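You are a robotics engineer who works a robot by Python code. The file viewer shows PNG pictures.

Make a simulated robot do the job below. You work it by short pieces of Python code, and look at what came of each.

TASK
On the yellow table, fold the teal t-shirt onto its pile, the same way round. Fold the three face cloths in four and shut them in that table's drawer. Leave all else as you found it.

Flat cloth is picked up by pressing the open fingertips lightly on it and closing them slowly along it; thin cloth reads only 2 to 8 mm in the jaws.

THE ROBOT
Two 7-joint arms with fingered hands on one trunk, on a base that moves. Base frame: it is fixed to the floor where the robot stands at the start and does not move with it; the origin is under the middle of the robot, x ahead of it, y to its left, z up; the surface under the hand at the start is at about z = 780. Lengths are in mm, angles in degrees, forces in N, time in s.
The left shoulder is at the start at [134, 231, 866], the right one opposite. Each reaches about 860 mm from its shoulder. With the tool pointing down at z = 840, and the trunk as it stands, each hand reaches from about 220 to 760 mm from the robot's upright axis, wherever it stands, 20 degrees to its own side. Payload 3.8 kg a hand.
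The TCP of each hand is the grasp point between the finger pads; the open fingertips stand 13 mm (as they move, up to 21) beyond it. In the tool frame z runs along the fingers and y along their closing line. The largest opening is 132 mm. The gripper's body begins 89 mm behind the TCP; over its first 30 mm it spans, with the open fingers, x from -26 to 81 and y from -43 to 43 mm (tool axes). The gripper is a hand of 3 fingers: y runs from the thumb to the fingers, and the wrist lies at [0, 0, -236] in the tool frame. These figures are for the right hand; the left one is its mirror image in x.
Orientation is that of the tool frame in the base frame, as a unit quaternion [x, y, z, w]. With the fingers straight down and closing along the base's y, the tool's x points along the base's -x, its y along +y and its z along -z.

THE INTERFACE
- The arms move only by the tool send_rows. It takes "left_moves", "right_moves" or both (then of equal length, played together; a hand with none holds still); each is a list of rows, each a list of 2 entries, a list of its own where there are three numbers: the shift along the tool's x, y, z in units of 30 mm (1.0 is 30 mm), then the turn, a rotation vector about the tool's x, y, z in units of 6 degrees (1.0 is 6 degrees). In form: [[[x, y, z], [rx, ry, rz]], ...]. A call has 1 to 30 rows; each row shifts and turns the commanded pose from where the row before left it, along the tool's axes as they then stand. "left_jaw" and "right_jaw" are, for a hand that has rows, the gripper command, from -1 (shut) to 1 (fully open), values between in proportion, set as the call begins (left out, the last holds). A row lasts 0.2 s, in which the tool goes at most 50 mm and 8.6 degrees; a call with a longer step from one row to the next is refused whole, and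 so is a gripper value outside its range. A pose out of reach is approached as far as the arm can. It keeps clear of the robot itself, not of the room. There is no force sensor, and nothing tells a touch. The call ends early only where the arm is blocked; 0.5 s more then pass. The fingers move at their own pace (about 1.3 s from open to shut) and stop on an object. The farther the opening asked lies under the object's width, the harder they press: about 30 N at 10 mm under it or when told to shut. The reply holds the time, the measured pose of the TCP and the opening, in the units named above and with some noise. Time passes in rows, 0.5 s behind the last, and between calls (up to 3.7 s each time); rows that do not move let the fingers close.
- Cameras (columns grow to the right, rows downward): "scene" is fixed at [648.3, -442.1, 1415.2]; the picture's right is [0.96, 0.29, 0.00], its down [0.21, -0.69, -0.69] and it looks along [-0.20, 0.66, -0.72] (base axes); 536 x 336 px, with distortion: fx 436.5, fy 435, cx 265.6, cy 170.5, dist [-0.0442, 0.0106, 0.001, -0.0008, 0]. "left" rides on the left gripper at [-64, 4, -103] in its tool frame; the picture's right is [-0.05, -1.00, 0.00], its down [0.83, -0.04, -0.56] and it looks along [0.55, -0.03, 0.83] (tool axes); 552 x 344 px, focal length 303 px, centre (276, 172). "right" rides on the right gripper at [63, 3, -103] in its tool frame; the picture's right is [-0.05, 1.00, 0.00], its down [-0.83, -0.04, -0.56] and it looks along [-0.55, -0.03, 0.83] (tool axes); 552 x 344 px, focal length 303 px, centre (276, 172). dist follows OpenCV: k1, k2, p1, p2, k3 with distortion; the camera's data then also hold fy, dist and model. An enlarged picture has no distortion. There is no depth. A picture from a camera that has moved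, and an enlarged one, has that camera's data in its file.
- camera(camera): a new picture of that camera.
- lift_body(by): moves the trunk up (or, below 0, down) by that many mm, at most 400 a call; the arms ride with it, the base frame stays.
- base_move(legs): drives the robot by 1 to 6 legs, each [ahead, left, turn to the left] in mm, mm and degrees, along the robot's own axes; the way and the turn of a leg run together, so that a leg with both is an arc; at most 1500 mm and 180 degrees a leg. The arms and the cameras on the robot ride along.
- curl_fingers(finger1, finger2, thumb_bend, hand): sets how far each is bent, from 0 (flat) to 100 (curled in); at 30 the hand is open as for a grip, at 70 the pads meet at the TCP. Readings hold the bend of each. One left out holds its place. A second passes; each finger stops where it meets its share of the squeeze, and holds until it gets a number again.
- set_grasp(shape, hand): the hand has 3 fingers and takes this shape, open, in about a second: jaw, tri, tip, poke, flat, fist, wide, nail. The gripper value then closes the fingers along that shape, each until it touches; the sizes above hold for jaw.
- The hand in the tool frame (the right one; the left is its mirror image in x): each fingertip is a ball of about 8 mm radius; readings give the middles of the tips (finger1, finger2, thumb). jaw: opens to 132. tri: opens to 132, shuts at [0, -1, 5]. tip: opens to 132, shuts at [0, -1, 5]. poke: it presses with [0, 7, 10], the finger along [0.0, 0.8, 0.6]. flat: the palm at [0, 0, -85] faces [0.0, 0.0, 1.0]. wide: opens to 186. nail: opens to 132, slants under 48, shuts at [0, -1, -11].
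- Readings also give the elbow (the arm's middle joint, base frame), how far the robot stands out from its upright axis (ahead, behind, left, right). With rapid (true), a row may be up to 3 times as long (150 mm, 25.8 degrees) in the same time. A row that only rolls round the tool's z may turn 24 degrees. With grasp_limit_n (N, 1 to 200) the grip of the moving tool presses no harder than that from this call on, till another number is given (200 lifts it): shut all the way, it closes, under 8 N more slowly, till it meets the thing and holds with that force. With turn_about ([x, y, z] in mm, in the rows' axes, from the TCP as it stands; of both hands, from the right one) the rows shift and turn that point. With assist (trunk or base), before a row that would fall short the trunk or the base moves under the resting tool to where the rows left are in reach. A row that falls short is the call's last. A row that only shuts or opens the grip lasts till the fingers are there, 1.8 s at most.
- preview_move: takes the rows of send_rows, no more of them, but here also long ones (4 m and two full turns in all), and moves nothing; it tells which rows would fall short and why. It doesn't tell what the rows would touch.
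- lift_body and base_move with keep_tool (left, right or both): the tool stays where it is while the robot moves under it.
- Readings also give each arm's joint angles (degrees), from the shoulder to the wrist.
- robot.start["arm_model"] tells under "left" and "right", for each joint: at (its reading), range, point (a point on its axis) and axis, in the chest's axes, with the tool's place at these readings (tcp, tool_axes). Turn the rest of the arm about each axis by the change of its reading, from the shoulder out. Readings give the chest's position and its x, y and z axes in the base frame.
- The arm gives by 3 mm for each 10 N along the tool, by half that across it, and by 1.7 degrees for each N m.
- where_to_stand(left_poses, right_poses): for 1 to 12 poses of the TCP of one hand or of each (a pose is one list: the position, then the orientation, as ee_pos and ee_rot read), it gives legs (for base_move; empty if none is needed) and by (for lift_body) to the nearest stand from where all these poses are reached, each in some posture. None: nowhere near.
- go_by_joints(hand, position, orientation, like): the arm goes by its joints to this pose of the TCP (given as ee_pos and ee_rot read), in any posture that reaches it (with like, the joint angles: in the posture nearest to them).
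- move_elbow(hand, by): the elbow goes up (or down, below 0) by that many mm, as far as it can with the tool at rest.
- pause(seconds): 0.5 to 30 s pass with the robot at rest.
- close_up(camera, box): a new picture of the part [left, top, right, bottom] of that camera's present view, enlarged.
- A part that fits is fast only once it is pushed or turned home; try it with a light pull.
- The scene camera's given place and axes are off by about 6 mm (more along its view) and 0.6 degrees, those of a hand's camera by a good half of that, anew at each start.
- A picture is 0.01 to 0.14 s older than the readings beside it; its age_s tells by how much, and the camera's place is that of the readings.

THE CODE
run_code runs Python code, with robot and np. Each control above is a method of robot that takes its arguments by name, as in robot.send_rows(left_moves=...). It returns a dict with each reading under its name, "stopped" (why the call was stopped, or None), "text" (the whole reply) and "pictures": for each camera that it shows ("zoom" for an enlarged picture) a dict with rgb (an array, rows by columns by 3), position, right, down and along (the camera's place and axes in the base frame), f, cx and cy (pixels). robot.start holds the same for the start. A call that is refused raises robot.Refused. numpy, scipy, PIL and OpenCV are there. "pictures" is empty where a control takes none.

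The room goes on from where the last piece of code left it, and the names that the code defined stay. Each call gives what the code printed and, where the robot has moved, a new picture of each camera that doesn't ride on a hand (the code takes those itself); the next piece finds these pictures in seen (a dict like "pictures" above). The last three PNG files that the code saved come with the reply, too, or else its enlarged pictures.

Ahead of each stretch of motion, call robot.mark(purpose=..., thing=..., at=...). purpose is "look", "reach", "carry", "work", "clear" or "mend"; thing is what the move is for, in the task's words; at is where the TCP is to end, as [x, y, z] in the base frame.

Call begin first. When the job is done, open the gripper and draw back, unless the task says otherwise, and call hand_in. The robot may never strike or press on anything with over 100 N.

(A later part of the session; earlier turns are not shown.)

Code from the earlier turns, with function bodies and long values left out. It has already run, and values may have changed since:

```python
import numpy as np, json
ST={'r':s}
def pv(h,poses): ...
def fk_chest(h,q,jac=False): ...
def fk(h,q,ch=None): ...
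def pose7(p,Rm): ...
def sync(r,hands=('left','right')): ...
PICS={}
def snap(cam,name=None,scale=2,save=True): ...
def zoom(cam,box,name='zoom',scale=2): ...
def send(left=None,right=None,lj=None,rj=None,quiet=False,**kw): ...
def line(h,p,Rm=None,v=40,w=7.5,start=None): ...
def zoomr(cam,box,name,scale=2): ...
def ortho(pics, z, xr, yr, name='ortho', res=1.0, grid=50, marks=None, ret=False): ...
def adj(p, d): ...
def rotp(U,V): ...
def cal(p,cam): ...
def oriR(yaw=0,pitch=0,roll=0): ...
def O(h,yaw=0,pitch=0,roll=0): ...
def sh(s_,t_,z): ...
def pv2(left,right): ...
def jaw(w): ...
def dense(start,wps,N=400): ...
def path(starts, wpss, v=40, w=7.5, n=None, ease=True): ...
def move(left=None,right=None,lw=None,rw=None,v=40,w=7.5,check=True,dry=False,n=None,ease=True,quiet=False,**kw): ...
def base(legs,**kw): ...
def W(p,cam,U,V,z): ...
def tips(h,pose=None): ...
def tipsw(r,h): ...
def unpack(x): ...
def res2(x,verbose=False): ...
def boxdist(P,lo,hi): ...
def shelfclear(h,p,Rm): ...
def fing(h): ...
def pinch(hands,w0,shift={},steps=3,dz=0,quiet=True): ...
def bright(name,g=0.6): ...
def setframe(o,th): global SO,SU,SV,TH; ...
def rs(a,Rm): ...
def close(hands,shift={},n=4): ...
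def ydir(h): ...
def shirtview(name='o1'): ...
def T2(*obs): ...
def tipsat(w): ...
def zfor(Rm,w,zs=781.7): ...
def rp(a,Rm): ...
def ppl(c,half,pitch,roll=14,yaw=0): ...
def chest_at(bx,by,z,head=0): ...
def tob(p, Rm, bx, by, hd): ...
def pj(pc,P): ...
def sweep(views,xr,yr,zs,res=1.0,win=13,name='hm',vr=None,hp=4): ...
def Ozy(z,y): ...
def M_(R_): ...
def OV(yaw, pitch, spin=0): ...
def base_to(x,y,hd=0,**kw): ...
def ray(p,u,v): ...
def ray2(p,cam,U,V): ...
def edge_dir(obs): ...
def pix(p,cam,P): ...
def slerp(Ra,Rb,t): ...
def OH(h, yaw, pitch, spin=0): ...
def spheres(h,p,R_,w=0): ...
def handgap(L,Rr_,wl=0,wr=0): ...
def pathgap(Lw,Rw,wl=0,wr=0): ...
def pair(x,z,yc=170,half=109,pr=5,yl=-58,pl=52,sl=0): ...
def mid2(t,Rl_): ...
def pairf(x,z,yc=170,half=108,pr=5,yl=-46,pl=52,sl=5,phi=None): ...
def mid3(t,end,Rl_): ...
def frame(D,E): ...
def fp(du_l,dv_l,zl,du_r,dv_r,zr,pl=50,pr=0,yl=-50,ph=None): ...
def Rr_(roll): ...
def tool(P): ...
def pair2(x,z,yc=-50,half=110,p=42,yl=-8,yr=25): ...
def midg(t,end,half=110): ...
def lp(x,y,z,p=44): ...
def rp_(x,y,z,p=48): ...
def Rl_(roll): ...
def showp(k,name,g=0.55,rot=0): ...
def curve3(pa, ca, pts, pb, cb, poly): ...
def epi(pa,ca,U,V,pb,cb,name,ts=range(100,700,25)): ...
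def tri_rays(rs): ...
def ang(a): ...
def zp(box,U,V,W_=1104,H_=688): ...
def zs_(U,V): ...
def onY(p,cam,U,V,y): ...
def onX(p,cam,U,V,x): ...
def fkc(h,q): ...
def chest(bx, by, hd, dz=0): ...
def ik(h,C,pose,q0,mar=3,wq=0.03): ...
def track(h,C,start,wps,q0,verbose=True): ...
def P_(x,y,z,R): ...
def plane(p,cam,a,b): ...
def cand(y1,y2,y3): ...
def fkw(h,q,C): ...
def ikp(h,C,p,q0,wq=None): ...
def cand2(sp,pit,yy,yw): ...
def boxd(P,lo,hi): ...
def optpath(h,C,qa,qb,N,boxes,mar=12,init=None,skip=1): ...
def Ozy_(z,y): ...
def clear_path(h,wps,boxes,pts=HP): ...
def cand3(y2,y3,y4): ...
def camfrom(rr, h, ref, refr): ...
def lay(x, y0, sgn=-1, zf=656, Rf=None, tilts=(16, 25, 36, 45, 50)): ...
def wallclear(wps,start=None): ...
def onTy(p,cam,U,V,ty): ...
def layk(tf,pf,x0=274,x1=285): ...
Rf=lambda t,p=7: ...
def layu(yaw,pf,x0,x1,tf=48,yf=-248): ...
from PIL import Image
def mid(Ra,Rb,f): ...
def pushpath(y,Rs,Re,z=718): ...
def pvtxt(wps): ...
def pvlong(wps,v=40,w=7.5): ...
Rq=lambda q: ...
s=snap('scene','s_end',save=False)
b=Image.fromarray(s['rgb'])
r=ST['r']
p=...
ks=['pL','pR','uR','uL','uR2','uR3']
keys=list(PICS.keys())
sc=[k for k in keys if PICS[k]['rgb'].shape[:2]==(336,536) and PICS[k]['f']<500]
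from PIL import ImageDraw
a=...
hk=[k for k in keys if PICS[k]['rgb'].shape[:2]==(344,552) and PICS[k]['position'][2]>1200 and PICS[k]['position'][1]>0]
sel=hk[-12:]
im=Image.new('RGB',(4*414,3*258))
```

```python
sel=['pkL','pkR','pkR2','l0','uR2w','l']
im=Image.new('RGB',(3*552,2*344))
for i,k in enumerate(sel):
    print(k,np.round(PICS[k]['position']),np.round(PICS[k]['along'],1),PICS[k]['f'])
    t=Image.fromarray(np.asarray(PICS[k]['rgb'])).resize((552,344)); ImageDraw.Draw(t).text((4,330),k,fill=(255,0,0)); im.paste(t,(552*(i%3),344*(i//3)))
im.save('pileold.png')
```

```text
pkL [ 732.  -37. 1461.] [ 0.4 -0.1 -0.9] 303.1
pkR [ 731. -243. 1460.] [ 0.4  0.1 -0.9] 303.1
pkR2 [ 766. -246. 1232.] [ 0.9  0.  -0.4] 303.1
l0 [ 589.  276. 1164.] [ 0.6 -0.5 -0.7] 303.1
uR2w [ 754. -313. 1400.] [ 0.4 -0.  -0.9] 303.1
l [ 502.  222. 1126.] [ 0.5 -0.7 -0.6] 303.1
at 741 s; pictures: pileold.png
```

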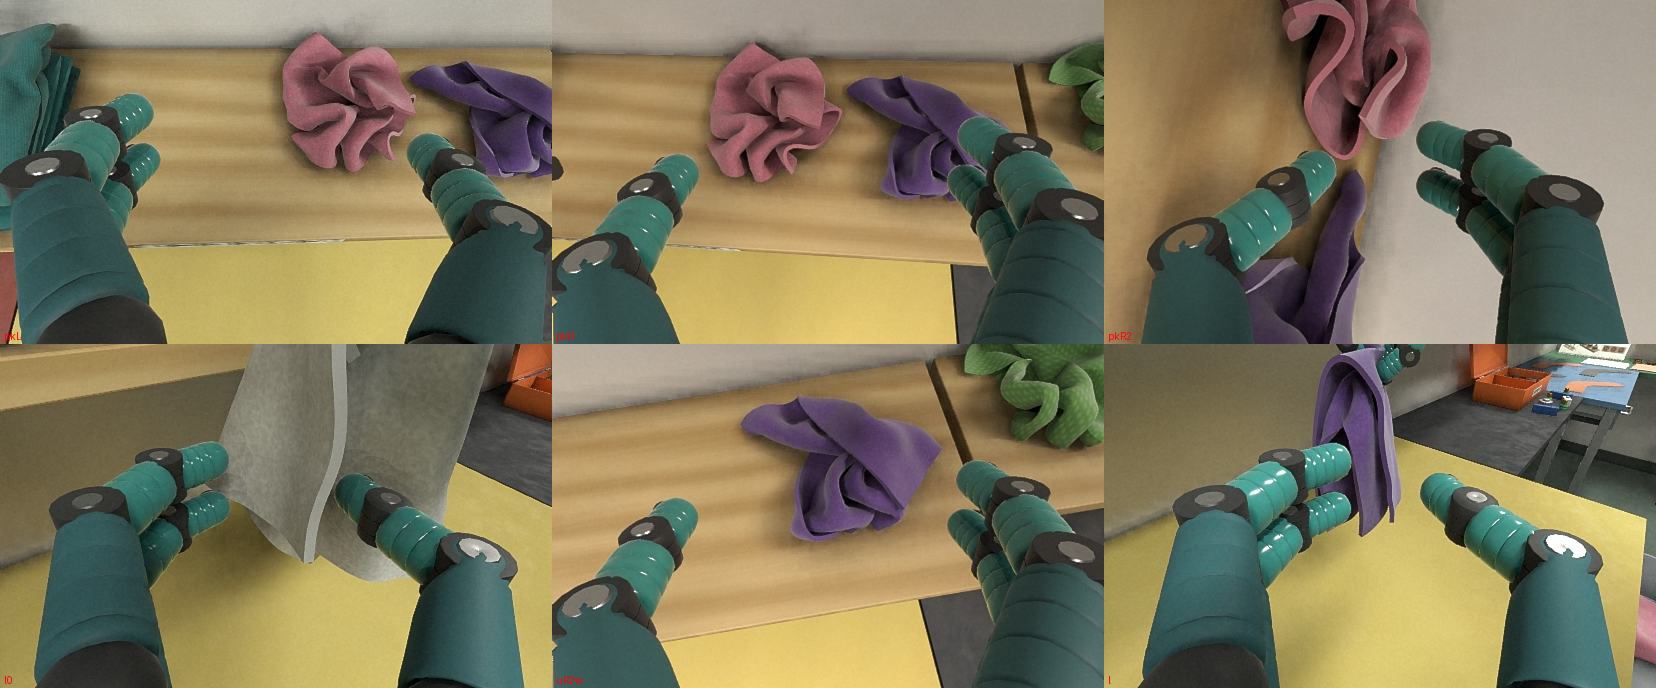

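Request:
hand_in()

```text
Handed in.
```

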